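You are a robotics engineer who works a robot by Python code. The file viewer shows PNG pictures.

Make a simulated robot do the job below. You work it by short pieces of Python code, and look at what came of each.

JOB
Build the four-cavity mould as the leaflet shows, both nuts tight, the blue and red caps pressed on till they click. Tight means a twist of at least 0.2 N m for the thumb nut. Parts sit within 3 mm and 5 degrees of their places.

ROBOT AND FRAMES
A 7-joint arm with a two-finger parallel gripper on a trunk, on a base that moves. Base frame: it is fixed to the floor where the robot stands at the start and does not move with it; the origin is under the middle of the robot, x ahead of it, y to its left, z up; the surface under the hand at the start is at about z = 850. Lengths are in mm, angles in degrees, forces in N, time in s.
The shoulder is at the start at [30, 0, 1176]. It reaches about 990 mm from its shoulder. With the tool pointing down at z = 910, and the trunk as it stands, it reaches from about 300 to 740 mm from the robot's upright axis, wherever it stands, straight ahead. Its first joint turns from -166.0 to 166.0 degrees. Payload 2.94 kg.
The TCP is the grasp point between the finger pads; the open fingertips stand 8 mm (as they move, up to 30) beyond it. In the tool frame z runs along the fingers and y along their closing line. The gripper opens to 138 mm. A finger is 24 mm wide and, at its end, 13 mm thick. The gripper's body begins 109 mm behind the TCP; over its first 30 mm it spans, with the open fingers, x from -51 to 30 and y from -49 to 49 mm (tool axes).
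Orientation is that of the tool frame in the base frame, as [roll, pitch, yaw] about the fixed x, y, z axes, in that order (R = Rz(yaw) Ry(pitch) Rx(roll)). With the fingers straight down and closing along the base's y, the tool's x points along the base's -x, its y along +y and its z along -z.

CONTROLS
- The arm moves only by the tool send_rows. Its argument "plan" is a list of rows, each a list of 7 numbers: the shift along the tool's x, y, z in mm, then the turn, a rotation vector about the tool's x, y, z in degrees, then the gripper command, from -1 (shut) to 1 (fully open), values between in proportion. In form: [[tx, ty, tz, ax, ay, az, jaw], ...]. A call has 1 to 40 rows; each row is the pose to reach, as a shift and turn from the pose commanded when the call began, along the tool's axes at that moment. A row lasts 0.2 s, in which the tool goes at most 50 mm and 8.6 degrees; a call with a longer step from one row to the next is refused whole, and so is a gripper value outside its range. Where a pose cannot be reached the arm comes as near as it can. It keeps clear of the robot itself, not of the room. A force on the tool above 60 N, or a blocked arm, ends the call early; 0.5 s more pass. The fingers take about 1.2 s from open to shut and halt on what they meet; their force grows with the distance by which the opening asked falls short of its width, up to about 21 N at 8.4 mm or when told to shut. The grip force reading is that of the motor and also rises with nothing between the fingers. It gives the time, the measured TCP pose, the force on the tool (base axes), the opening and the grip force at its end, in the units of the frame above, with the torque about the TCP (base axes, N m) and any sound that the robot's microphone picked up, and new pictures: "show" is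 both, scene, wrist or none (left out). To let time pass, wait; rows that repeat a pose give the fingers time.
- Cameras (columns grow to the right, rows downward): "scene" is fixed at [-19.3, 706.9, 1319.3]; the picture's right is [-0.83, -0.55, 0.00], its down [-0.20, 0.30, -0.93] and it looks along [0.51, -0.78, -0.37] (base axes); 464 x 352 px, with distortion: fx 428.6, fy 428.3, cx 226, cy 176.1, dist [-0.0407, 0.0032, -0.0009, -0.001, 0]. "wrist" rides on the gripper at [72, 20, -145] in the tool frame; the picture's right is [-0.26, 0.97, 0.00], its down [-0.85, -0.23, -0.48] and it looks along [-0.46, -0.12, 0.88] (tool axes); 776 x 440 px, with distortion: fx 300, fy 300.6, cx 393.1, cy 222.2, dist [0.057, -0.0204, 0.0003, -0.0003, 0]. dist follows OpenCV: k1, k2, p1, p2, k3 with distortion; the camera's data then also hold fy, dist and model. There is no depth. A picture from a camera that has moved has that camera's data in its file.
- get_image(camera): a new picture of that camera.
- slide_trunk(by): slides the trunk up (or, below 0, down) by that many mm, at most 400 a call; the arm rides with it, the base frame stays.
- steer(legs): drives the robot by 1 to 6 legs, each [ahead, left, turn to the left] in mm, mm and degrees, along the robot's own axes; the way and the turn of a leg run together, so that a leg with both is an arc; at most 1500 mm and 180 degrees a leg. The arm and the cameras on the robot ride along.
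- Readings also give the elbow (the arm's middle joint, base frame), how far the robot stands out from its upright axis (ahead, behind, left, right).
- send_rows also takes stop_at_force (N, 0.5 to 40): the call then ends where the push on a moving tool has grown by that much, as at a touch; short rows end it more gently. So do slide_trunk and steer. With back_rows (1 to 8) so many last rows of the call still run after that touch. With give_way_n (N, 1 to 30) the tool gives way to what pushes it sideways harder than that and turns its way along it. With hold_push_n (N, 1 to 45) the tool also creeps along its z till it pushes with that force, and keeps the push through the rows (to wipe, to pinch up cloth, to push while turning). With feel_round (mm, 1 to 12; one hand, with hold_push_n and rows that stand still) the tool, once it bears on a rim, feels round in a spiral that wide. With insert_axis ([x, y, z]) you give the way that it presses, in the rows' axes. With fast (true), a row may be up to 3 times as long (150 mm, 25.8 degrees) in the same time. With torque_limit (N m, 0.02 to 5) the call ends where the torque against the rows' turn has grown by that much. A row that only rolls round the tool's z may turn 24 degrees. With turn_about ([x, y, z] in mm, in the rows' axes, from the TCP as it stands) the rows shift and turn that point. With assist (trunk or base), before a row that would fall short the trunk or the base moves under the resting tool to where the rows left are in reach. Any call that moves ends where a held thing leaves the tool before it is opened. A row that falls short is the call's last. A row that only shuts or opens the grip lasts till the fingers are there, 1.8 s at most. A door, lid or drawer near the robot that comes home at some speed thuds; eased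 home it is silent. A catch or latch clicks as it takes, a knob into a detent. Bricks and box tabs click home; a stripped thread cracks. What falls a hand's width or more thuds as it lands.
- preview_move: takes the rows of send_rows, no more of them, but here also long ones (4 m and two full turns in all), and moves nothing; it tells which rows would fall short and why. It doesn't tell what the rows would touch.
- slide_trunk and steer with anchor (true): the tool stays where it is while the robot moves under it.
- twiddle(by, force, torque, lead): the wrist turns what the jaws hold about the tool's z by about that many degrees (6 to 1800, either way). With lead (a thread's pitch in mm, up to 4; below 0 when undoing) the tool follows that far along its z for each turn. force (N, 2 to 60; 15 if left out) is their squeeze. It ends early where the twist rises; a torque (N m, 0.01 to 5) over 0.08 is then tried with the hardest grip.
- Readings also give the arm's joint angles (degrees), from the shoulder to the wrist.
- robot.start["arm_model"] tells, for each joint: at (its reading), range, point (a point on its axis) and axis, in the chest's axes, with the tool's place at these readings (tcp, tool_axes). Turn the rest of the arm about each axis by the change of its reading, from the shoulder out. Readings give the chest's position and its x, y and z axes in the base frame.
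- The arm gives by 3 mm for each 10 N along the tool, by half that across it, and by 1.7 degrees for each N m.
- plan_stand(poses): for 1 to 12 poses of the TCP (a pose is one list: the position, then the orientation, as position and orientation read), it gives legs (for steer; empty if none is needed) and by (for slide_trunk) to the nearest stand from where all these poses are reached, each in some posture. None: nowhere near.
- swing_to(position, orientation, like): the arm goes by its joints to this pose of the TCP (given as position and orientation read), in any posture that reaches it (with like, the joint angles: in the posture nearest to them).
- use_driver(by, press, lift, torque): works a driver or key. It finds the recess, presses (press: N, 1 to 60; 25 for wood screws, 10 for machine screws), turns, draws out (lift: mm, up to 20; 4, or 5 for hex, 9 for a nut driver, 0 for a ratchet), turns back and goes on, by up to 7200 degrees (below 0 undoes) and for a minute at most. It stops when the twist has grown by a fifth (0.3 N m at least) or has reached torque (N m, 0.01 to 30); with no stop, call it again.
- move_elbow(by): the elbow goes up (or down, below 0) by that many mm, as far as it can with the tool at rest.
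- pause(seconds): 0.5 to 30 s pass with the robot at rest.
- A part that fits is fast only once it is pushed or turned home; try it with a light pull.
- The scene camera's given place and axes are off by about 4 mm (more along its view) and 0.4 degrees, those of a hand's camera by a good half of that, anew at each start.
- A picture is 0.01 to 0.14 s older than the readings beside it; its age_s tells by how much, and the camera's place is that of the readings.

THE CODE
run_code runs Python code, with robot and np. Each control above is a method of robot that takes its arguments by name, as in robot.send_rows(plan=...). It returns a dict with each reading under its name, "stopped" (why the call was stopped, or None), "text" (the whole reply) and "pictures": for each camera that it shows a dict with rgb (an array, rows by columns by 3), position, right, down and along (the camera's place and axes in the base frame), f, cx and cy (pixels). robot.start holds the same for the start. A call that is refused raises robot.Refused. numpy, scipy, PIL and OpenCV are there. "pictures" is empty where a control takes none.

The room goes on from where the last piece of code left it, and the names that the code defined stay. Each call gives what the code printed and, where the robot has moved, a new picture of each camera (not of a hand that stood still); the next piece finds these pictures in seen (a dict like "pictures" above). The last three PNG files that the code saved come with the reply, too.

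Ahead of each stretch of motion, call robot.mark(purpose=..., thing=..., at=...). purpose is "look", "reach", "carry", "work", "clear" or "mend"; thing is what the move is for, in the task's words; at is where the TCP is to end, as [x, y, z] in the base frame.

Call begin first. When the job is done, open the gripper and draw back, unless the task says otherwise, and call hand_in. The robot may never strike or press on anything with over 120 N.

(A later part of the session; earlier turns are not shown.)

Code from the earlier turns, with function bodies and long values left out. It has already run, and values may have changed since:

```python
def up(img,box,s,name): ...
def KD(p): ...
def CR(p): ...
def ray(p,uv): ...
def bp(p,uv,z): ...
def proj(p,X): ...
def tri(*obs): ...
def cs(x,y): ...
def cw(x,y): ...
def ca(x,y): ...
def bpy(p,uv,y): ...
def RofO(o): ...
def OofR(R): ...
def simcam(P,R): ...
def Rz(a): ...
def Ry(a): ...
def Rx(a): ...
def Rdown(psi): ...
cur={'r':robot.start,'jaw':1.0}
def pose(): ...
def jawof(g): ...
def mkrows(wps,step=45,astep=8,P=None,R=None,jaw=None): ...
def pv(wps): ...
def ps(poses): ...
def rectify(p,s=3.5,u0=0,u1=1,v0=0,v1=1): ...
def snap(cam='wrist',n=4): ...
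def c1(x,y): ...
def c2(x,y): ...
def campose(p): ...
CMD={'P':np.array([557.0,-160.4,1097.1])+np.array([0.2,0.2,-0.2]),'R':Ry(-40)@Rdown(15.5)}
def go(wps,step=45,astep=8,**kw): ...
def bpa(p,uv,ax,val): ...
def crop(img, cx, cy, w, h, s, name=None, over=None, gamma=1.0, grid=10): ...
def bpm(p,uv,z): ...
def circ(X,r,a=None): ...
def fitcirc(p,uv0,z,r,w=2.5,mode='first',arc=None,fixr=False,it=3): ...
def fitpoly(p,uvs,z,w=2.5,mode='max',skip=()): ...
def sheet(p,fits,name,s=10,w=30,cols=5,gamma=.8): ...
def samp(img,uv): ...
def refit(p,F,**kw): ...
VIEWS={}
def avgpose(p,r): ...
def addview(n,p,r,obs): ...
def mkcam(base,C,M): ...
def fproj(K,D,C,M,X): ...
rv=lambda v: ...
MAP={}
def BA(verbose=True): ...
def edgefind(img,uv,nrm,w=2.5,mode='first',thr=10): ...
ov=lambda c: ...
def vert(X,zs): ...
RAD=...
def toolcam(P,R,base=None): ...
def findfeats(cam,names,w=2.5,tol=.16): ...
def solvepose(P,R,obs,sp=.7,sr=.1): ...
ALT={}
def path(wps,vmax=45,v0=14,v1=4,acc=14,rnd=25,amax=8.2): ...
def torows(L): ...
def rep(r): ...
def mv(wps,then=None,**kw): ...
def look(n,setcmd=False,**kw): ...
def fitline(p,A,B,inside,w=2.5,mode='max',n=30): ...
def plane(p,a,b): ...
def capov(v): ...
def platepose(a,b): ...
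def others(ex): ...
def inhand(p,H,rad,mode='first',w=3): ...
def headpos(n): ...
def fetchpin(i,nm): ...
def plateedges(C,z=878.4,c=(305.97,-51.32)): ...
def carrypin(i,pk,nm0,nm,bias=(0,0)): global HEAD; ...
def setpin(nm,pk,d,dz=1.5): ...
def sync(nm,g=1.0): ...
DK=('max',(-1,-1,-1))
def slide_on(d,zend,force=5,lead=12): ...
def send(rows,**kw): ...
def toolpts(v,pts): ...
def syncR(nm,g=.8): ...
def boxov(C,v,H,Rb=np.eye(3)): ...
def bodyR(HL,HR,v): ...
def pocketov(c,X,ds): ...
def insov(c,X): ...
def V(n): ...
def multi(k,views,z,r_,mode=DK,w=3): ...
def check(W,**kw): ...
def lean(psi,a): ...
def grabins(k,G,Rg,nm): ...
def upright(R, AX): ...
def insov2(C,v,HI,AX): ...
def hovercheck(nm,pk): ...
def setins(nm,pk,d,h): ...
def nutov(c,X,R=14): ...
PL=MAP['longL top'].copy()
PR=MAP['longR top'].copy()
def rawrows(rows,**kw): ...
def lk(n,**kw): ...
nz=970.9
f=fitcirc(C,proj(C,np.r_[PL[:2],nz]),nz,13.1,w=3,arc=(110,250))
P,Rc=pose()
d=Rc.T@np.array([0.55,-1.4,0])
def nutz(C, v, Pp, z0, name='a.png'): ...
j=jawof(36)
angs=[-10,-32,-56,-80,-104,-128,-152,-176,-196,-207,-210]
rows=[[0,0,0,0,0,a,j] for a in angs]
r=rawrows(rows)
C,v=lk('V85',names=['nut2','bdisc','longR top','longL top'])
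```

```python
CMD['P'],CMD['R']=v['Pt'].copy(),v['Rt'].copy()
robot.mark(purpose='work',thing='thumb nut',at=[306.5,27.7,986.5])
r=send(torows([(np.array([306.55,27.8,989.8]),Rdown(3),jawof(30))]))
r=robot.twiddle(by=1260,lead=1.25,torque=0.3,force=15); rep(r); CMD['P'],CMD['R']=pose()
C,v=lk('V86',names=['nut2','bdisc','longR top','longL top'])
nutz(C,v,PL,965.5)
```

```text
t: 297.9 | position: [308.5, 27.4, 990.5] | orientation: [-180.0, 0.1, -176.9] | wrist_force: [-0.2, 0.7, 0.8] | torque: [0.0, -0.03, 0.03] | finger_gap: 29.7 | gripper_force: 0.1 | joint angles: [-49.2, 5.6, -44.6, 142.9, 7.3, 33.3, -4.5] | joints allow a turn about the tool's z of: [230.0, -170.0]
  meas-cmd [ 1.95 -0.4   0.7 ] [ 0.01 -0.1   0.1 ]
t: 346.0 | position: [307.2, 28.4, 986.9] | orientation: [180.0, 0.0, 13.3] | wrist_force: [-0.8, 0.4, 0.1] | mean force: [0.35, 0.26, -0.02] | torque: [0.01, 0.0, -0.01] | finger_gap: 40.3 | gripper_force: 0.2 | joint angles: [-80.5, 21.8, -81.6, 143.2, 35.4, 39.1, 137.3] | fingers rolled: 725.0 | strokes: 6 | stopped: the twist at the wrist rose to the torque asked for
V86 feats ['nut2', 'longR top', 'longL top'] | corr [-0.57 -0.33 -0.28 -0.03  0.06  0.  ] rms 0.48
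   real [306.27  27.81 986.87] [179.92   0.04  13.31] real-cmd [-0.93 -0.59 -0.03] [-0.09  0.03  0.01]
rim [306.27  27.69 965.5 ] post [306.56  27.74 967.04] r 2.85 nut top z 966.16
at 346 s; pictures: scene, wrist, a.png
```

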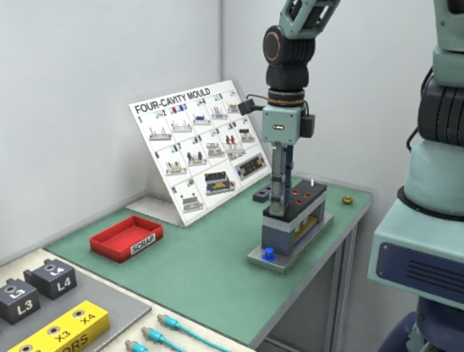

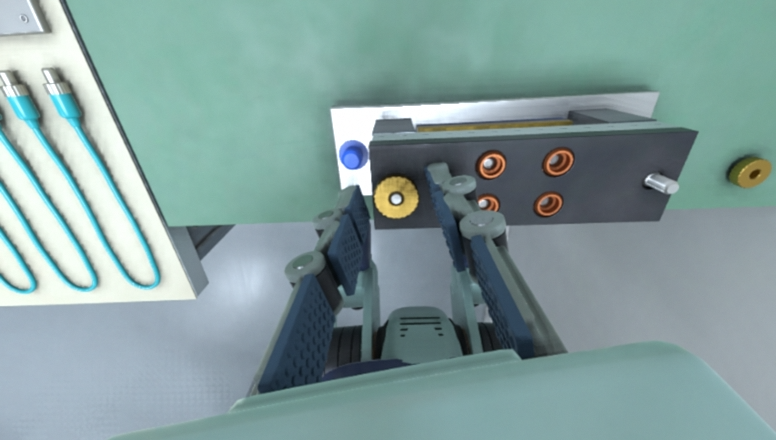

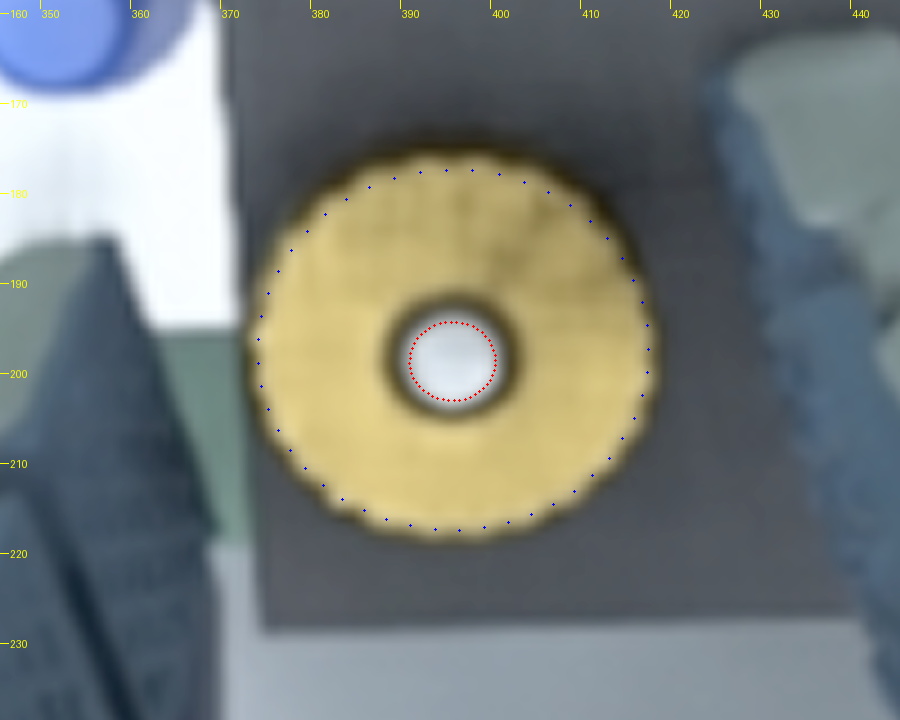

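```python
CMD['P'],CMD['R']=v['Pt'].copy(),v['Rt'].copy(); cur['jaw']=jawof(40)
P0=CMD['P'].copy(); N2=MAP['nut2']; R25=Rdown(-25)
W=[(P0+[2,0,26],None,jawof(42),10),(np.array([318,-40,1022.]),Rdown(-130),jawof(44)),(np.array([310,-150,1016.]),Rdown(-80),jawof(44)),(np.array([280,-270,965.]),Rdown(-35),jawof(44)),(np.r_[N2[:2],903.],R25,jawof(44),14)]
print(len(path(W)))
check(W)
robot.mark(purpose='reach',thing='second thumb nut',at=[272.2,-295.6,884.3])
r=mv(W); print(r['elbow'])
p,_=snap('wrist',6)
P,R=pose()
c=toolcam(P,R,p)
uv=proj(c,N2); print(uv)
f=fitcirc(c,uv,863.5,4.9,w=3,mode=DK); print(f['X'],f['r'],f['res'], 'rel',f['X']-P)
f2=fitcirc(c,uv,863.5,13,w=3,arc=(100,260)); print(f2['X'],f2['r'],f2['res'])
crop(p['rgb'],395,186,100,80,8,'a.png',over=[(f['M'],(255,0,0)),(f2['M'],(0,0,255))])
```

```text
26
every row is in reach
t: 351.7 | position: [274.6, -295.1, 904.6] | orientation: [179.9, -0.3, 155.2] | wrist_force: [-0.5, 0.5, 0.3] | torque: [0.0, 0.01, -0.01] | finger_gap: 43.8 | gripper_force: 0.1 | joint angles: [23.7, 32.9, -30.7, 125.7, 33.9, 29.8, -55.8] | joints allow a turn about the tool's z of: [260.0, -200.0]
  meas-cmd [2.53 0.53 1.6 ] [0.22 0.23 0.2 ]
[223.7, -105.3, 1466.2]
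[392.49 184.17]
[ 272.53 -294.63  863.5 ] 4.926939883544128 0.08346641826453162 rel [ -2.07   0.47 -41.1 ]
[ 272.61 -294.61  863.5 ] 12.883590846420052 0.14873074463509095
at 352 s; pictures: scene, wrist, a.png
```

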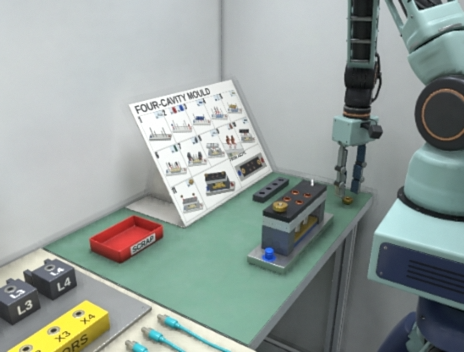

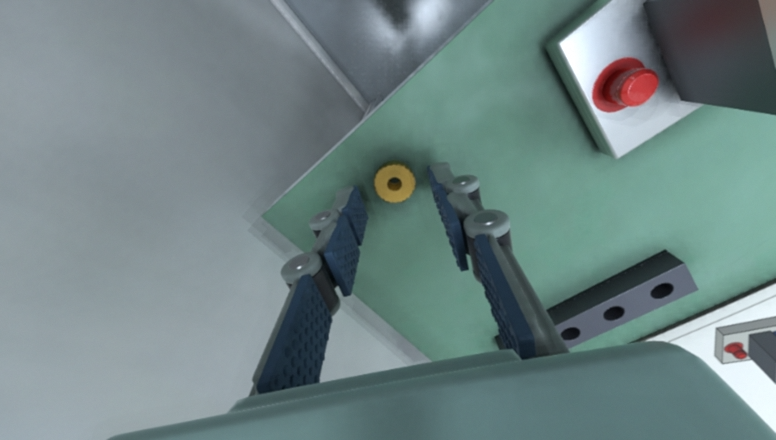

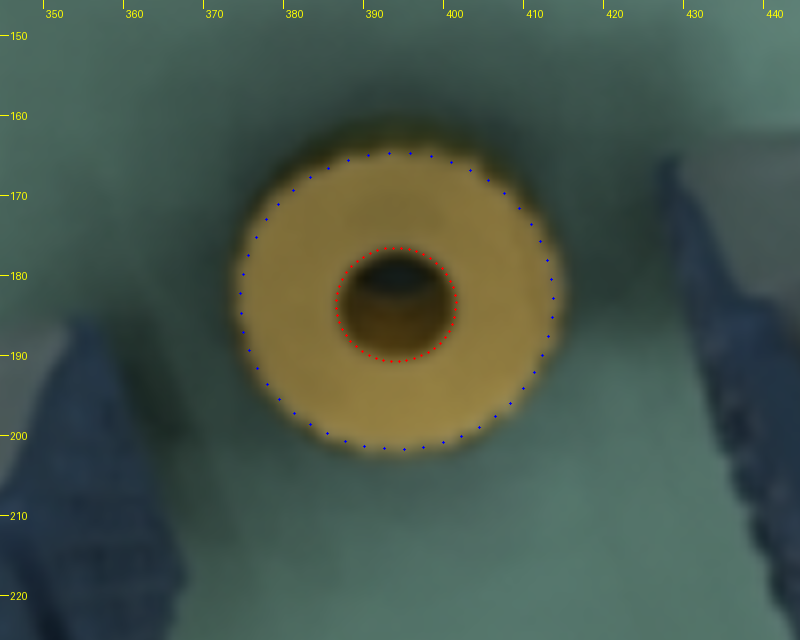

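```python
G=CMD['P']+[-2.05,0.45,-20.1]
robot.mark(purpose='reach',thing='second thumb nut',at=[272.2,-295.6,884.3])
r=mv([(G,None,jawof(38),7)],vmax=7,then=[-1])
p,_=snap('wrist',6)
zt=pose()[0][2]-863.5
h=inhand(p,{'n':np.array([0,0,zt])},{'n':4.87},mode=DK)
crop(p['rgb'],395,215,160,120,6,'a.png')
```

```text
t: 353.3 | position: [272.4, -295.4, 883.3] | orientation: [179.9, -0.3, 155.2] | wrist_force: [-0.1, -0.5, -0.8] | torque: [0.01, -0.01, 0.01] | finger_gap: 26.4 | gripper_force: 20.6 | joint angles: [26.6, 35.4, -27.6, 125.9, 36.5, 26.8, -58.4] | joints allow a turn about the tool's z of: [260.0, -200.0]
  meas-cmd [ 2.38 -0.22  0.4 ] [0.22 0.23 0.2 ]
   n [-0.5   0.23 19.8 ] d [-0.5   0.23  0.  ] r 4.93 e 0.14
at 353 s; pictures: scene, wrist, a.png
```

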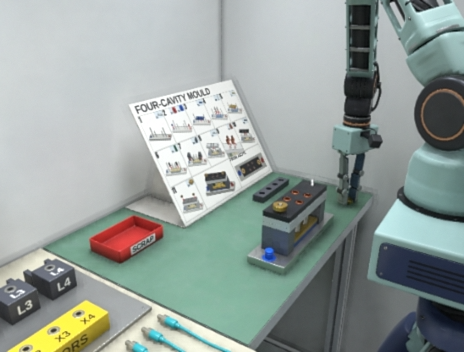

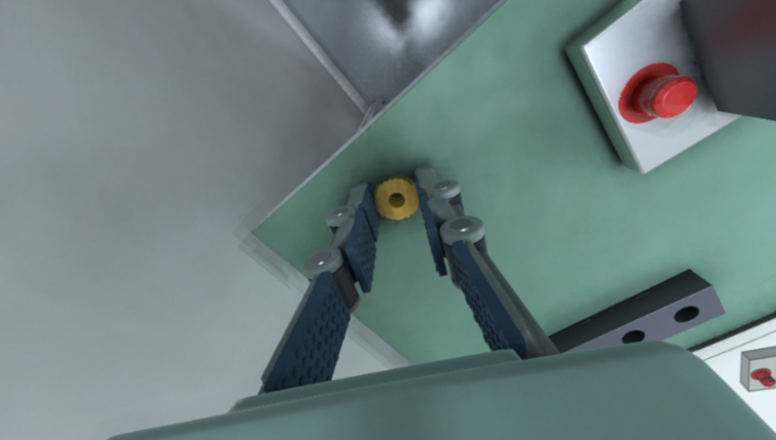

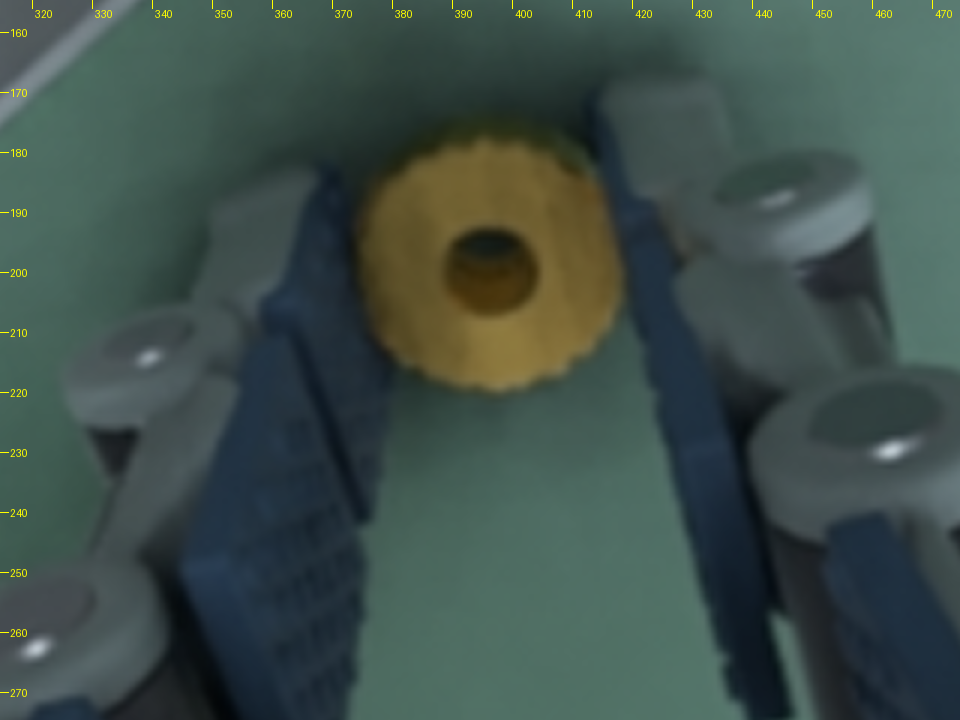

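```python
RAD.pop('nut2',None)
CMD['P']=np.array([271.8,-295.6,883.3]); 
P0=CMD['P'].copy()
W=[(P0+[0,0,30],None,None,12),(np.array([280,-255,1000.]),None,None),(np.array([298,-165,1042.]),None,None),(np.r_[PR[:2],1032.],None,None,12)]
check(W)
robot.mark(purpose='carry',thing='second thumb nut',at=[306.6,-130.3,991])
r=mv(W)
C,v=lk('V87',show='b.png')
h=inhand(v['p'],{'n':np.array([0,0,19.8])},{'n':4.87},mode=DK)
uv=proj(C,PR); Hh=np.r_[PR[:2],952.2]
crop(v['p']['rgb'],uv[0],uv[1]-3,44,36,22,'a.png',over=[(proj(C,circ(PR,3)),(255,0,0)),(proj(C,circ(PR-[0,0,2],4)),(255,0,255)),(proj(C,circ(Hh,4)),(0,0,255))],gamma=.7)
print(uv)
```

```text
every row is in reach
t: 356.4 | position: [304.9, -128.7, 1033.5] | orientation: [179.9, -0.3, 155.2] | wrist_force: [0.6, -0.2, -0.7] | torque: [0.01, -0.01, 0.06] | finger_gap: 26.4 | gripper_force: 21.1 | joint angles: [-13.6, 1.8, -39.1, 135.9, 1.8, 42.9, -2.1] | joints allow a turn about the tool's z of: [170.0, -170.0]
  meas-cmd [-1.74  1.63  1.5 ] [0.22 0.23 0.2 ]
V87 feats [] | corr None rms None
   real [ 305.03 -129.55 1033.39] [179.99  -0.29 155.21] real-cmd [-1.61  0.78  1.39] [0.13 0.26 0.21]
   n [-0.41  0.21 19.8 ] d [-0.41  0.21  0.  ] r 4.87 e 0.17
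[396.09 176.1 ]
at 356 s; pictures: scene, wrist, a.png
```

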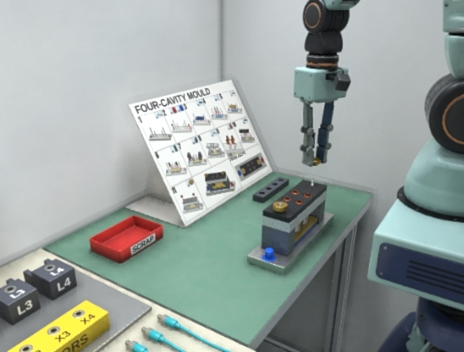

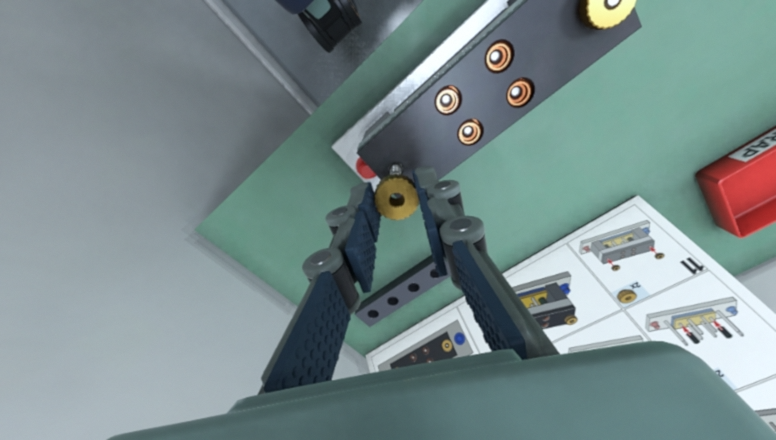

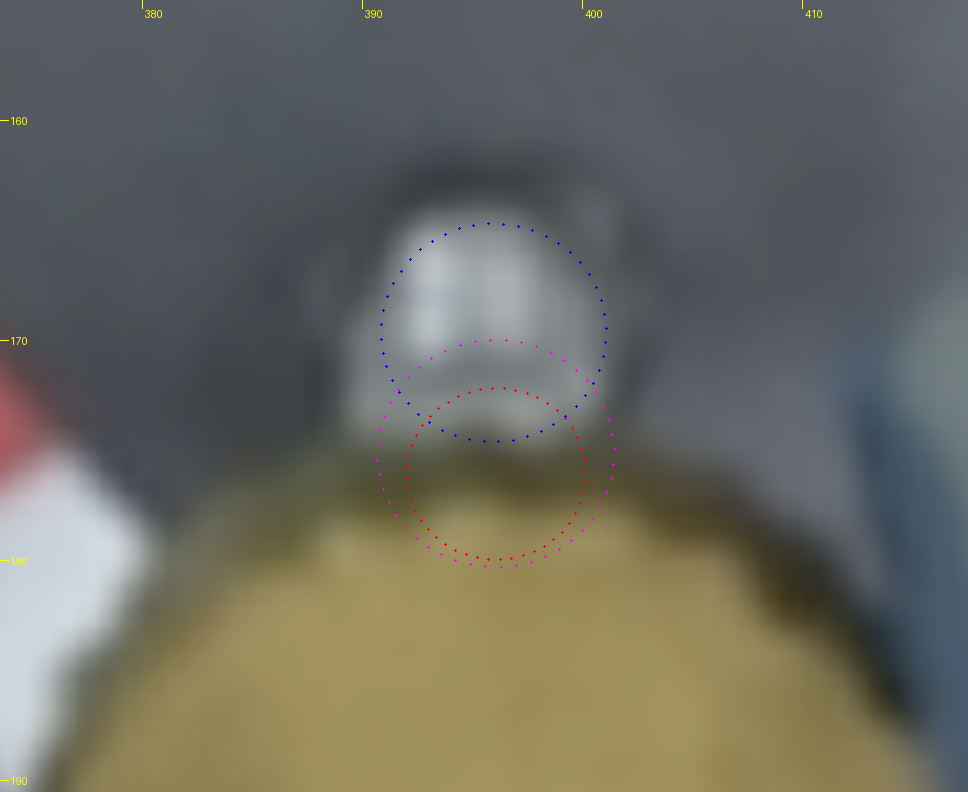

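```python
print('post',bp(C,np.array([395.3,175.6]),967),'nut bottom',v['Pt']+v['Rt']@np.array([-0.41,0.21,33]))
HI={'i1':(292.4,-30.5),'i2':(320.3,-30.65),'i3':(292.0,-70.6),'i4':(320.3,-70.6)}
def redcent(Cm,xy,z=952.2,r=9.5):
    # centre of the copper ring's outer edge
    im=Cm['rgb'].astype(float); d=dict(Cm); m=np.clip((im[...,0]-im[...,2])*2+40,0,255)
    m=np.maximum(m,np.clip((im[...,0]-120)*3,0,255))
    d['rgb']=np.dstack([m,m,m]).astype(np.uint8)
    return fitcirc(d,proj(Cm,np.r_[xy,z]),z,8.3,w=2.0)
for n in ['V82','V85','V86','V87']:
    Cm=ALT[n]['cam']; out=[]
    for k,xy in HI.items():
        try:
            f=redcent(Cm,xy); out.append('%s %s r%.1f e%.2f'%(k,np.round(f['X'][:2]-xy,2),f['r'],f['res']))
        except Exception as e: out.append(k+' none')
    print(n,' | '.join(out))
ov=[(redcent(C,xy)['M'],(0,255,0)) for xy in HI.values()]
crop(v['p']['rgb'],485,95,130,120,8,'a.png',over=ov)
```

```text
post [ 305.99 -130.54  967.  ] nut bottom [ 305.34 -129.45 1000.38]
V82 i1 [-0.23 -0.76] r7.6 e0.25 | i2 [-0.52 -1.17] r7.5 e0.13 | i3 [ 0.16 -0.74] r7.8 e0.19 | i4 [-0.19 -0.87] r7.7 e0.18
V85 i1 [-0.25 -0.96] r7.4 e0.11 | i2 [-0.21 -0.39] r8.1 e0.25 | i3 [ 0.13 -0.85] r7.7 e0.19 | i4 [-0.27 -0.82] r7.8 e0.23
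V86 i1 [-0.45 -0.45] r7.8 e0.17 | i2 [-0.67 -1.19] r7.4 e0.08 | i3 [ 0.12 -0.73] r7.7 e0.18 | i4 [-0.27 -0.89] r7.7 e0.14
V87 i1 [-0.7  -0.54] r7.4 e0.10 | i2 [-0.64 -0.95] r7.4 e0.10 | i3 [-0.22 -0.89] r7.5 e0.11 | i4 [-0.38 -1.05] r7.5 e0.17
at 356 s; pictures: a.png
```

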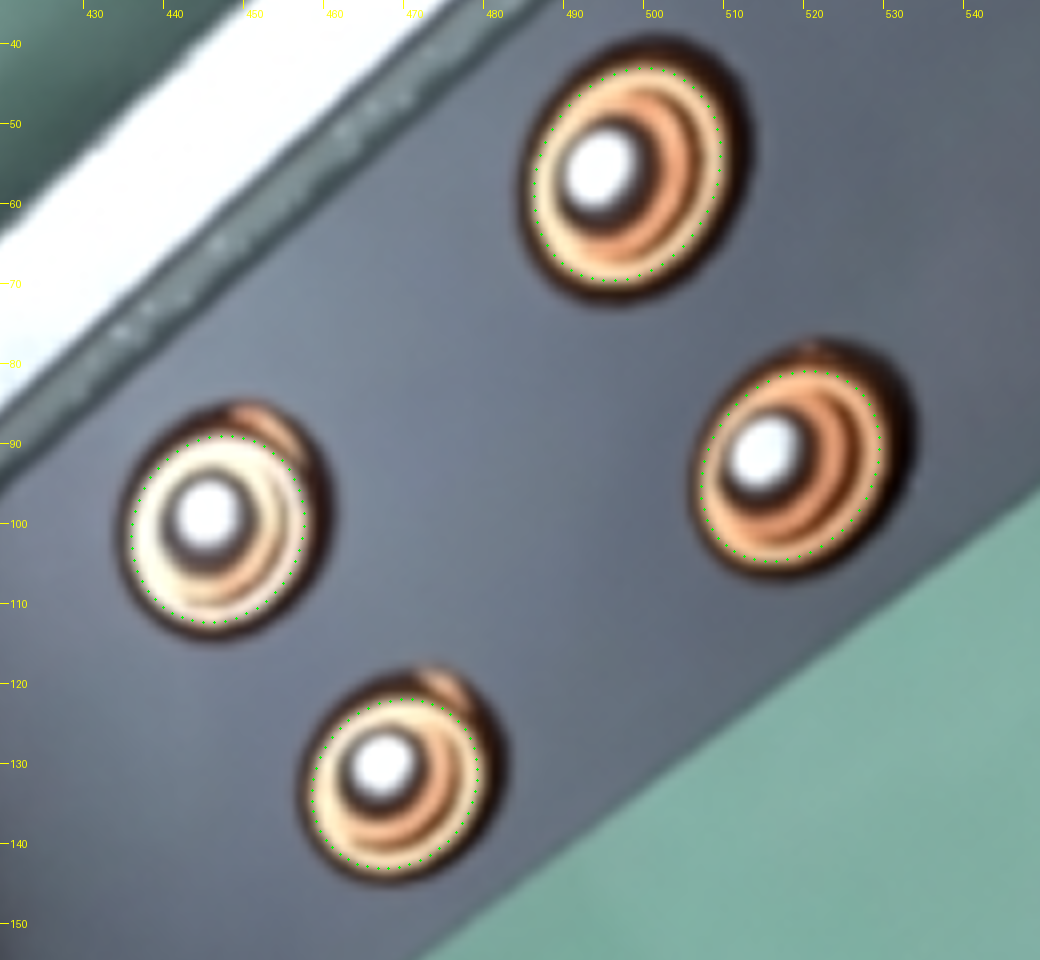

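```python
CMD['P'],CMD['R']=v['Pt'].copy(),v['Rt'].copy()
Ru=Rdown(-25); Q=np.array([306.05,-130.45,CMD['P'][2]]); Q[:2]-=(Ru@np.array([-0.41,0.21,33]))[:2]
print(Q-CMD['P'])
robot.mark(purpose='carry',thing='second thumb nut',at=[306.6,-130.3,990.5])
r=mv([(Q+[0,0,-10],Ru,None,5),(Q+[0,0,-30],None,None,5),(Q+[0,0,-46],None,None,1.6)],vmax=5,v0=3,rnd=0,stop_at_force=5)
C,v=lk('V88')
h=inhand(v['p'],{'n':np.array([0,0,19.8])},{'n':4.87},mode=DK)
print([np.round(redcent(C,xy)['X'][:2]-xy,2) for xy in HI.values()])
crop(v['p']['rgb'],395,198,100,80,9,'a.png',over=[(proj(C,circ(PR,3)),(255,0,0))],gamma=.7)
```

```text
[ 0.56 -0.92  0.  ]
t: 358.8 | position: [306.3, -130.5, 1001.2] | orientation: [-179.9, 0.3, 155.1] | wrist_force: [1.8, -0.2, 0.4] | torque: [0.0, -0.02, -0.04] | finger_gap: 26.4 | gripper_force: 21.0 | joint angles: [-11.6, 7.3, -38.4, 138.0, 7.4, 36.2, -7.9] | joints allow a turn about the tool's z of: [240.0, -170.0] | stopped in row 10: the force on the tool changed by as much as was asked; the commanded pose now lies on the row's line, as far along as the tool got
  meas-cmd [ 0.71 -0.03  0.01] [-0.22 -0.23  0.1 ]
V88 feats [] | corr None rms None
   real [ 305.86 -131.67 1000.84] [-179.88    0.28  155.16] real-cmd [ 0.27 -1.2  -0.36] [-0.23 -0.2   0.16]
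   n [-0.49  0.21 19.8 ] d [-0.49  0.21  0.  ] r 4.89 e 0.13
[array([ 0.07, -0.15]), array([ 0.13, -0.58]), array([ 0.45, -0.51]), array([ 0.29, -0.66])]
at 359 s; pictures: scene, wrist, a.png
```

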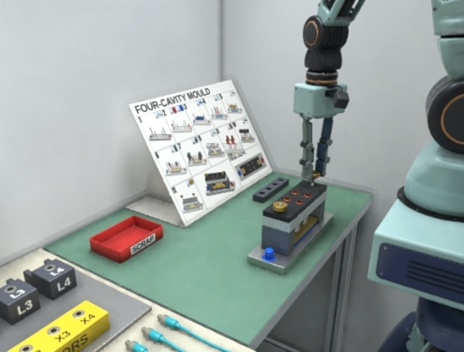

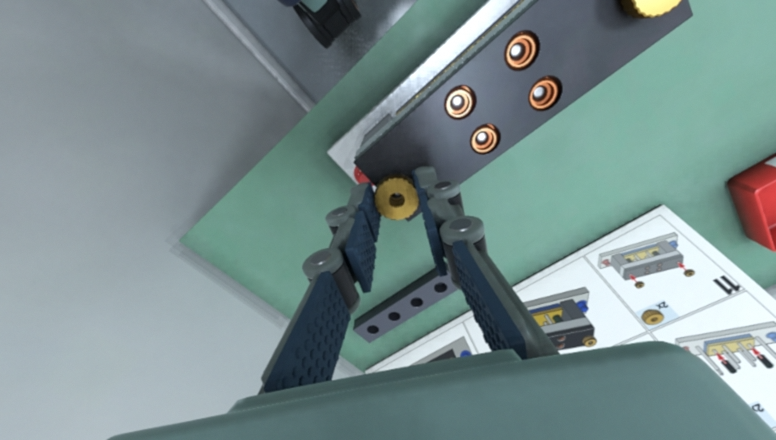

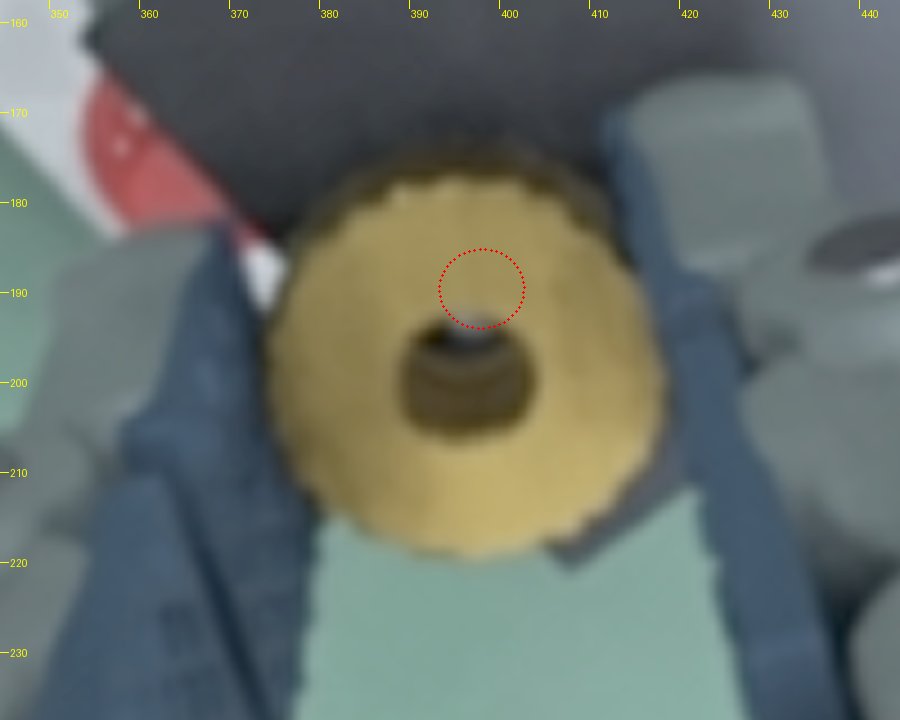

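```python
p,_=snap('wrist',10)
nb=v['Pt']+v['Rt']@np.array([-0.49,0.21,33.5]); nt=v['Pt']+v['Rt']@np.array([-0.49,0.21,19.8]); print(nb)
PRi=PR+[0.52,0.37,0]
crop(p['rgb'],396.5,196,26,22,36,'a.png',over=[(proj(C,circ(PRi,3)),(255,0,0)),(proj(C,circ(PRi-[0,0,1],4)),(255,0,255)),(proj(C,circ(nb,4.85)),(0,255,0)),(proj(C,circ(nt,4.85)),(0,255,255))],gamma=.6)
crop(p['rgb'],396.5,196,26,22,36,'b.png',gamma=.6)
```

```text
[ 306.51 -131.82  967.34]
at 359 s; pictures: a.png, b.png
```

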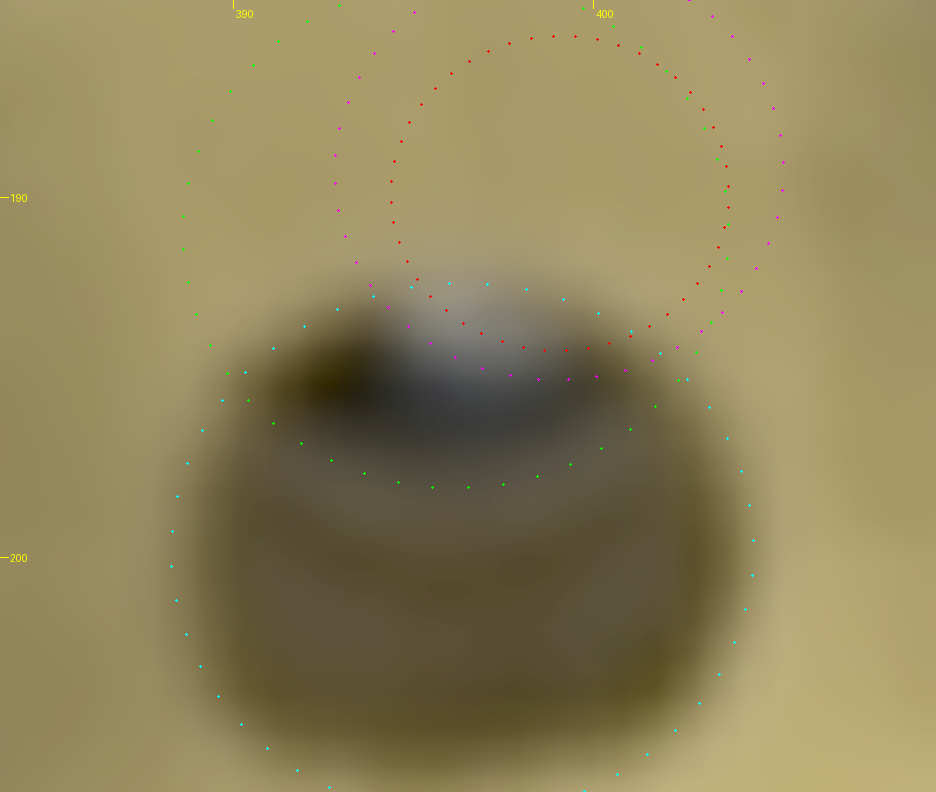

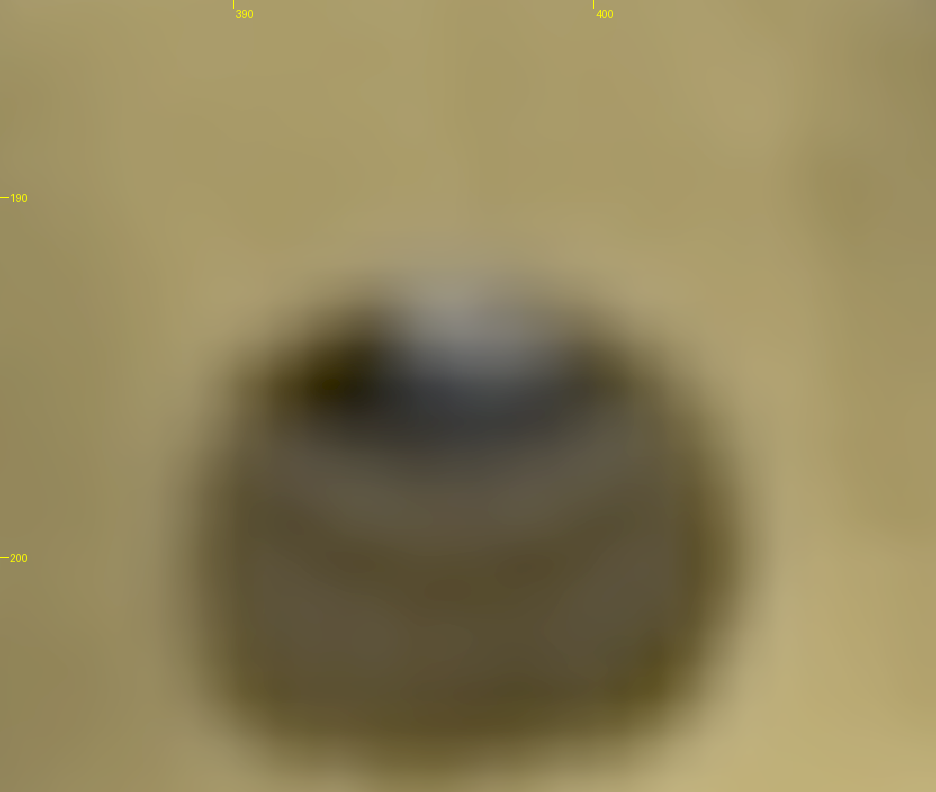

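```python
Xp=bp(C,np.array([397.7,190.2]),967); dd=Xp-nb; dd[2]=0; print(dd)
Rc=v['Rt']; d=Rc.T@dd
rows=[[d[0]*s,d[1]*s,0,0,0,a,-1] for s,a in [(.6,0),(1,-2),(1,-5),(1,-8),(1,-11),(1,-14),(1,-17),(1,-19),(1,-20),(1,-20)]]
r=rawrows(rows,hold_push_n=5)
C,v=lk('V89',names=['longR top'])
h=inhand(v['p'],{'n':np.array([0,0,19.8])},{'n':4.87},mode=DK)
crop(v['p']['rgb'],395,198,100,80,9,'a.png',over=[(proj(C,circ(PR,3)),(255,0,0))],gamma=.7)
```

```text
[0.26 1.05 0.  ]
t: 361.0 | position: [306.6, -128.2, 989.8] | orientation: [-179.9, 0.2, 175.2] | wrist_force: [-1.1, 0.5, 2.4] | torque: [0.03, 0.01, -0.01] | finger_gap: 25.9 | gripper_force: 21.0 | joint angles: [-7.9, 8.7, -34.6, 138.5, 8.7, 34.3, -28.8] | joints allow a turn about the tool's z of: [260.0, -150.0]
V89 feats [] | corr None rms None
   real [ 307.3  -129.35  990.28] [-179.91    0.23  175.17] real-cmd [ 0.7  -1.15  0.48] [ 0.01 -0.03 -0.03]
   n [-0.35  0.1  19.8 ] d [-0.35  0.1   0.  ] r 5.03 e 0.12
at 361 s; pictures: scene, wrist, a.png
```

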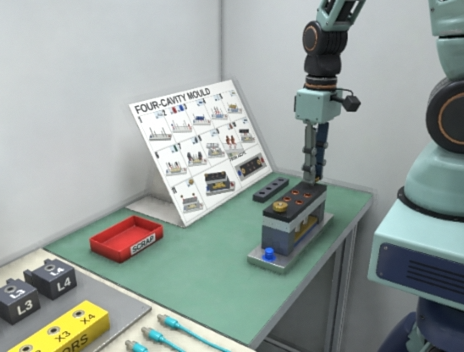

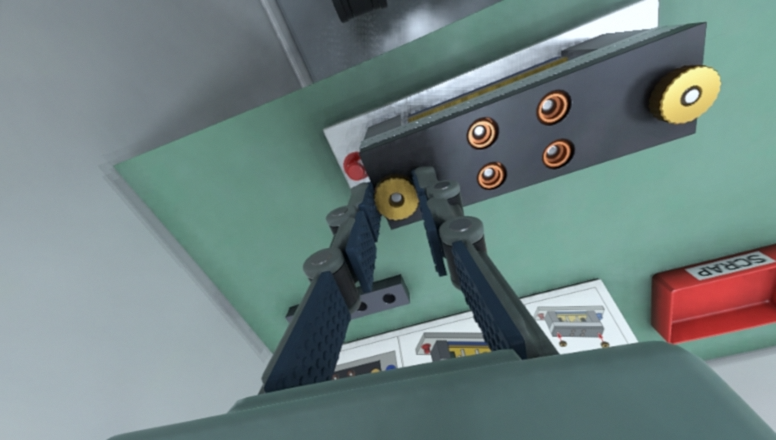

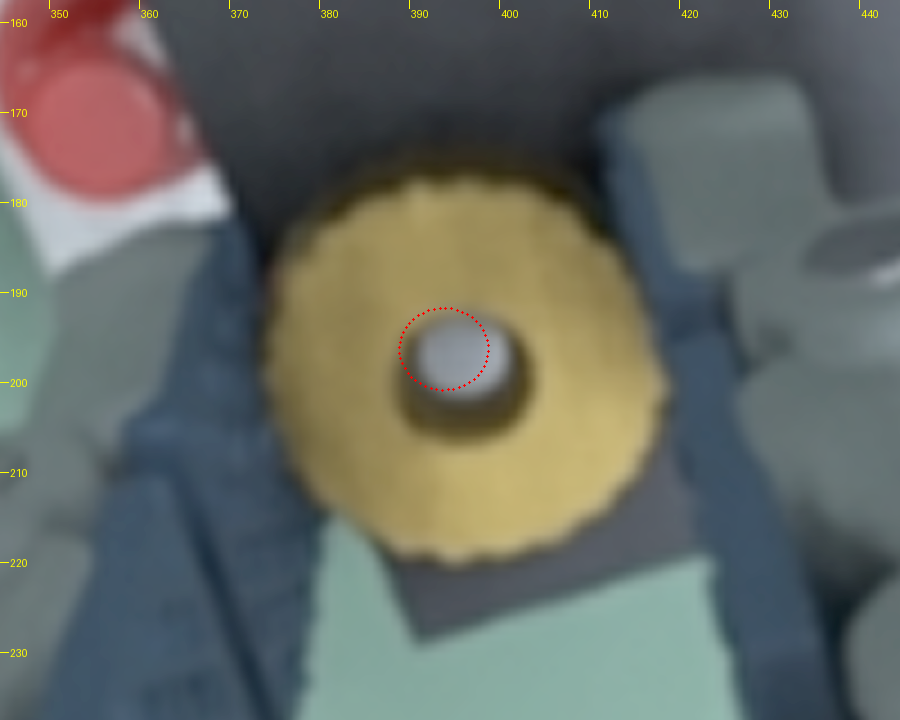

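```python
robot.mark(purpose='work',thing='second thumb nut',at=[306.6,-130.3,985.5])
r=robot.twiddle(by=1800,lead=1.15,torque=0.3,force=15); rep(r); CMD['P'],CMD['R']=pose()
C,v=lk('V90',names=['bdisc','rdisc','longR top','longL top'])
nutz(C,v,PR,966)
```

```text
t: 428.8 | position: [306.5, -129.7, 985.4] | orientation: [179.8, 0.0, -65.8] | wrist_force: [-0.1, -0.2, -0.3] | mean force: [-0.2, 0.04, 0.06] | torque: [0.0, 0.01, 0.0] | finger_gap: 39.5 | gripper_force: 0.1 | joint angles: [-46.0, 35.8, -82.9, 138.5, 50.0, 49.0, 172.5] | fingers rolled: 1320.0 | strokes: 8
V90 feats ['rdisc', 'longR top'] | corr [-0.61 -0.21 -0.95  0.1   0.03 -0.01] rms 1.1
   real [ 306.73 -129.87  984.56] [179.89   0.04 -65.91] real-cmd [ 0.23 -0.17 -0.84] [ 0.07 -0.06 -0.11]
rim [ 306.57 -129.86  966.  ] post [ 305.46 -129.74  967.08] r 3.99 nut top z 965.31
at 429 s; pictures: scene, wrist, a.png
```

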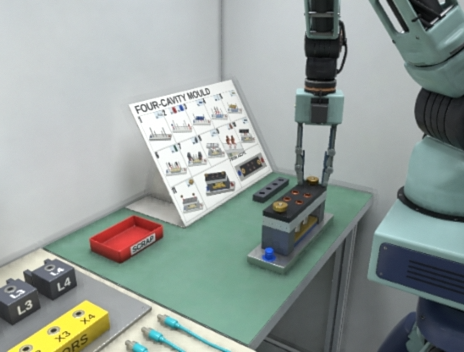

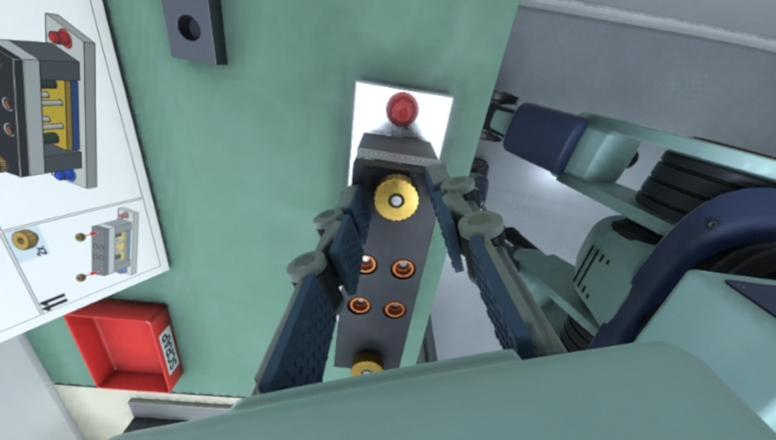

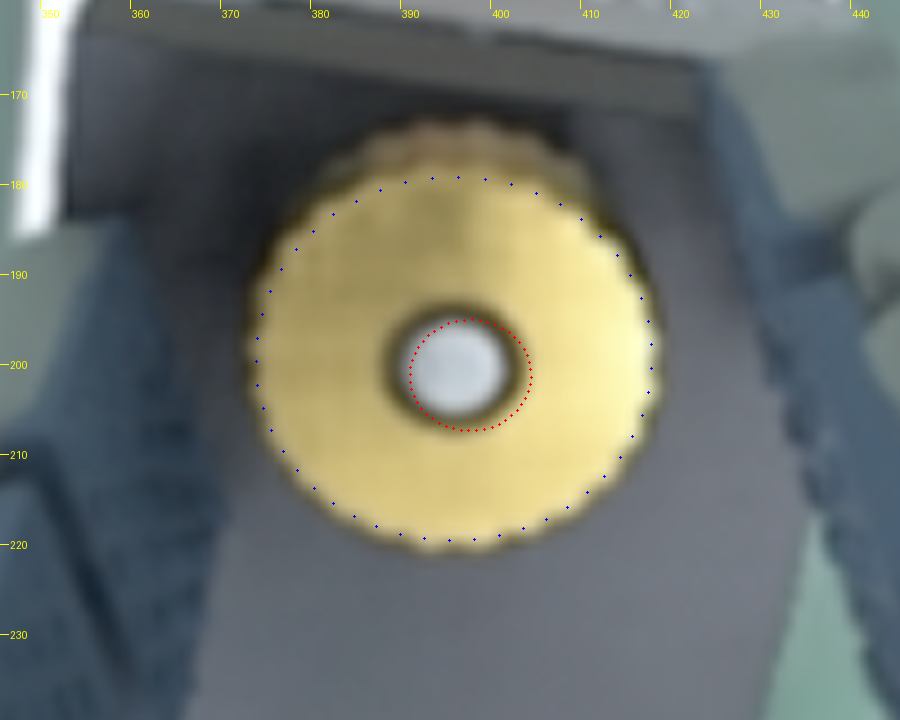

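```python
print(r['text'])
j=jawof(36)
angs=[-10,-32,-56,-80,-104,-128,-152,-176,-200,-216,-221]
rows=[[0,0,-min(1,(i+1)/3)*1.2,0,0,a,j] for i,a in enumerate(angs)]
print(robot.preview_move(plan=rows)['text'])
r=rawrows(rows)
C,v=lk('V91',names=['rdisc','longR top','longL top'])
f=fitcirc(C,proj(C,np.r_[PR[:2],966.5]),966.5,13.1,w=3,arc=(110,250),fixr=True); print('rim',f['X'])
crop(v['p']['rgb'],395,198,100,80,9,'a.png',over=[(f['M'],(0,0,255)),(proj(C,circ(PR,3)),(255,0,0))],gamma=.7)
```

```text
t: 428.8
position: [306.5, -129.7, 985.4]
orientation: [179.8, 0.0, -65.8]
wrist_force: [-0.1, -0.2, -0.3]
mean force: [-0.2, 0.04, 0.06]
torque: [0.0, 0.01, 0.0]
finger_gap: 39.5
gripper_force: 0.1
joint angles: [-46.0, 35.8, -82.9, 138.5, 50.0, 49.0, 172.5]
elbow: [205.2, 130.4, 1470.1]
trunk travel left (down, up): [-400.0, 54.0]
robot x, y, heading: [4.3, 1.1, 0.2]
stands out: [363.0, 283.0, 283.0, 283.0]
chest position: [0.1, 0.2, 1179.5]
chest axes: [[1.0, 0.0, 0.0], [0.0, 1.0, 0.0], [0.0, 0.0, 1.0]]
fingers rolled: 1320.0
strokes: 8
every row is in reach
t: 431.5 | position: [306.4, -130.4, 986.2] | orientation: [-179.9, 0.3, 155.5] | wrist_force: [-0.4, 0.1, -0.3] | torque: [0.01, 0.04, -0.04] | finger_gap: 36.0 | gripper_force: 0.0 | joint angles: [-11.7, 10.2, -38.8, 138.5, 11.1, 33.8, -11.3] | joints allow a turn about the tool's z of: [240.0, -170.0]
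V91 feats ['longR top'] | corr [-0.16 -0.02 -0.05 -0.    0.    0.  ] rms 0.03
   real [ 306.84 -131.11  986.55] [-179.84    0.28  155.52] real-cmd [ 0.44 -0.71  0.35] [-0.05  0.05  0.02]
rim [ 306.84 -130.55  966.5 ]
at 431 s; pictures: scene, wrist, a.png
```

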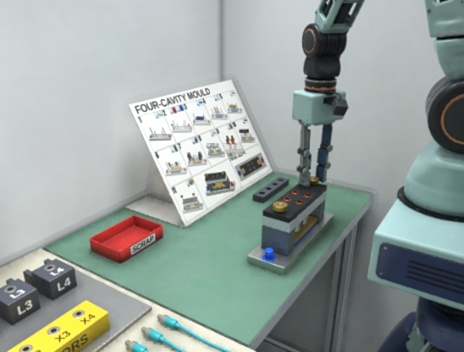

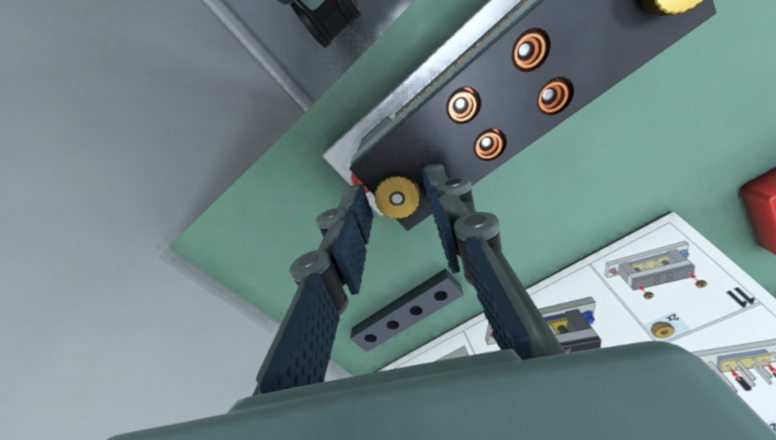

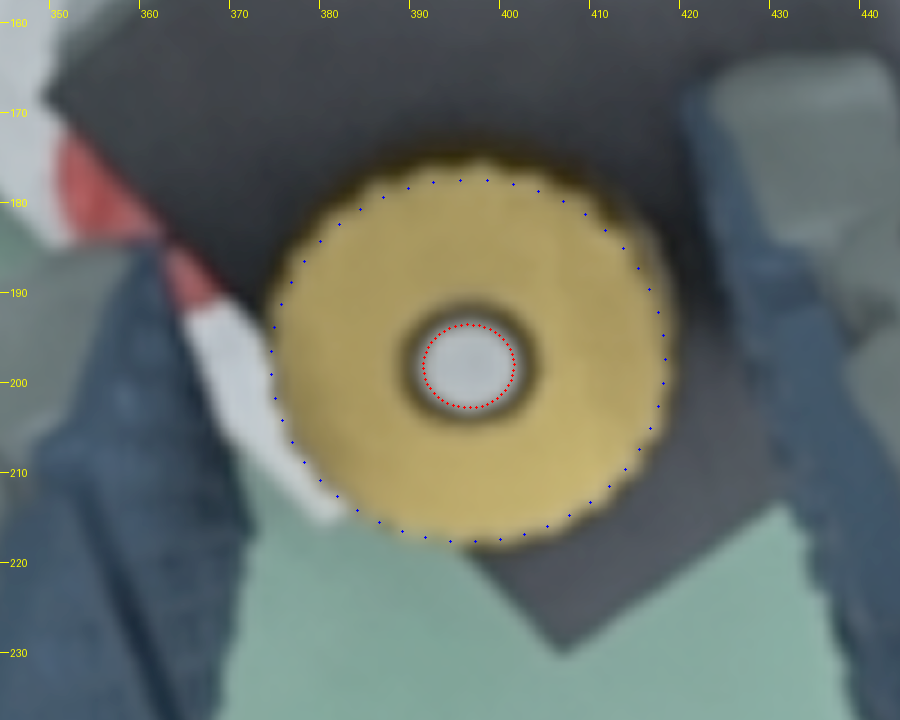

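```python
P,Rc=pose(); d=Rc.T@np.array([-0.2,0.75,0])
robot.mark(purpose='work',thing='second thumb nut',at=[306.6,-130.3,986])
r=rawrows([[d[0],d[1],d[2],0,0,0,jawof(30)]])
r=robot.twiddle(by=720,lead=1.0,torque=0.3,force=15); rep(r); CMD['P'],CMD['R']=pose()
C,v=lk('V92',names=['rdisc','longR top','longL top'])
nutz(C,v,PR,966)
```

```text
t: 432.0 | position: [306.1, -130.1, 986.1] | orientation: [-179.9, 0.3, 155.5] | wrist_force: [-0.2, 0.5, 0.8] | torque: [-0.04, 0.01, -0.01] | finger_gap: 30.2 | gripper_force: 0.1 | joint angles: [-11.9, 10.0, -38.8, 138.7, 10.9, 33.7, -11.1] | joints allow a turn about the tool's z of: [240.0, -170.0]
t: 446.3 | position: [306.9, -130.0, 984.7] | orientation: [179.8, 0.0, 59.4] | wrist_force: [0.4, 1.0, -1.0] | mean force: [0.11, 0.08, -0.16] | torque: [-0.03, -0.01, -0.03] | finger_gap: 38.3 | gripper_force: 0.0 | joint angles: [-25.7, 13.4, -54.3, 138.7, 19.3, 34.7, 76.7] | fingers rolled: 145.0 | strokes: 3 | stopped: the twist at the wrist rose to the torque asked for
V92 feats ['longR top'] | corr [ 0.36 -0.03 -0.11 -0.   -0.    0.  ] rms 0.06
   real [ 306.59 -130.18  985.19] [179.81   0.02  59.35] real-cmd [-0.31 -0.18  0.49] [-0.01  0.02 -0.05]
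rim [ 306.47 -130.52  966.  ] post [ 306.58 -130.38  967.08] r 2.91 nut top z 966.39
at 446 s; pictures: scene, wrist, a.png
```

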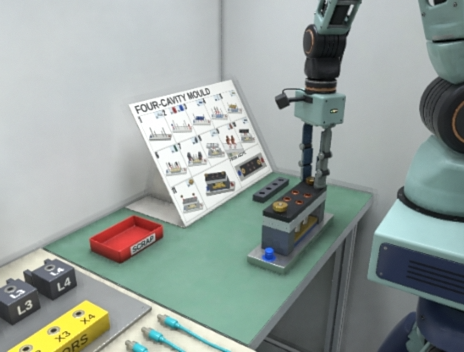

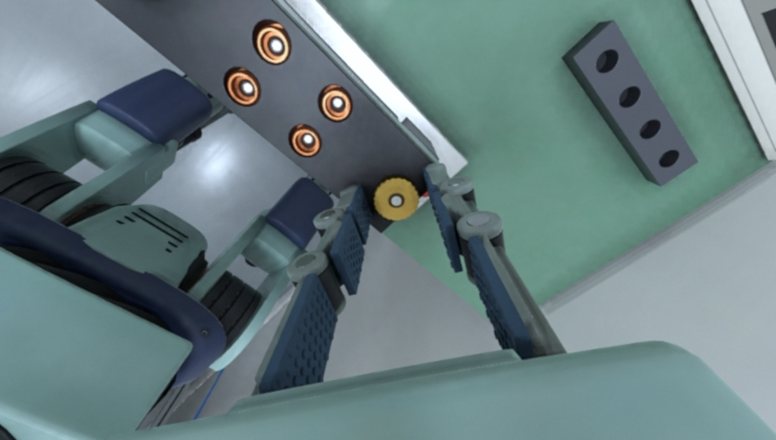

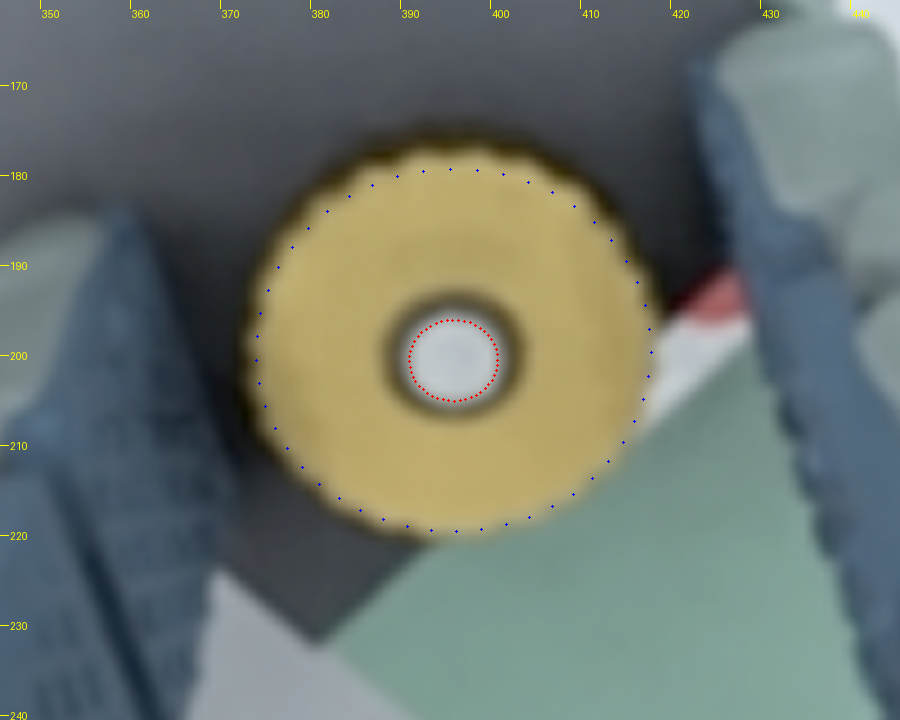

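```python
CMD['P'],CMD['R']=v['Pt'].copy(),v['Rt'].copy(); cur['jaw']=jawof(38.3)
P0=CMD['P'].copy()
W=[(P0+[0,0,28],None,jawof(50),10),(np.array([350,-105,1040.]),Rdown(-140),jawof(90)),(np.array([430,-60,1050.]),Rdown(-165),jawof(125))]
check(W)
robot.mark(purpose='clear',thing='mould',at=[430,-60,1050])
r=mv(W)
C,v=lk('V93',names=['bdisc','rdisc','longR top','longL top'],nimg=8)
uv=proj(C,np.array([306,-51,930.])); print(uv)
crop(v['p']['rgb'],uv[0],uv[1],330,170,4,'a.png',gamma=.75,grid=20)
ps,_=snap('scene',10)
crop(ps['rgb'],290,222,110,110,9,'b.png',gamma=.8)
```

```text
every row is in reach
t: 449.6 | position: [430.4, -58.5, 1049.4] | orientation: [180.0, 0.1, 15.4] | wrist_force: [0.7, -0.4, 0.3] | torque: [0.0, 0.01, -0.01] | finger_gap: 124.6 | gripper_force: 0.2 | joint angles: [-40.9, 22.5, -58.3, 117.0, 23.9, 53.3, 134.4] | joints allow a turn about the tool's z of: [70.0, -330.0]
  meas-cmd [ 0.4  1.5 -0.6] [-0.03  0.1   0.4 ]
V93 feats ['longR top', 'longL top'] | corr [-0.21 -0.6  -0.2  -0.01 -0.    0.05] rms 0.21
   real [ 430.2   -59.59 1049.11] [-179.98    0.09   15.49] real-cmd [ 0.2   0.41 -0.89] [-0.    0.1   0.49]
[386.82 266.7 ]
at 450 s; pictures: scene, wrist, a.png, b.png
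```

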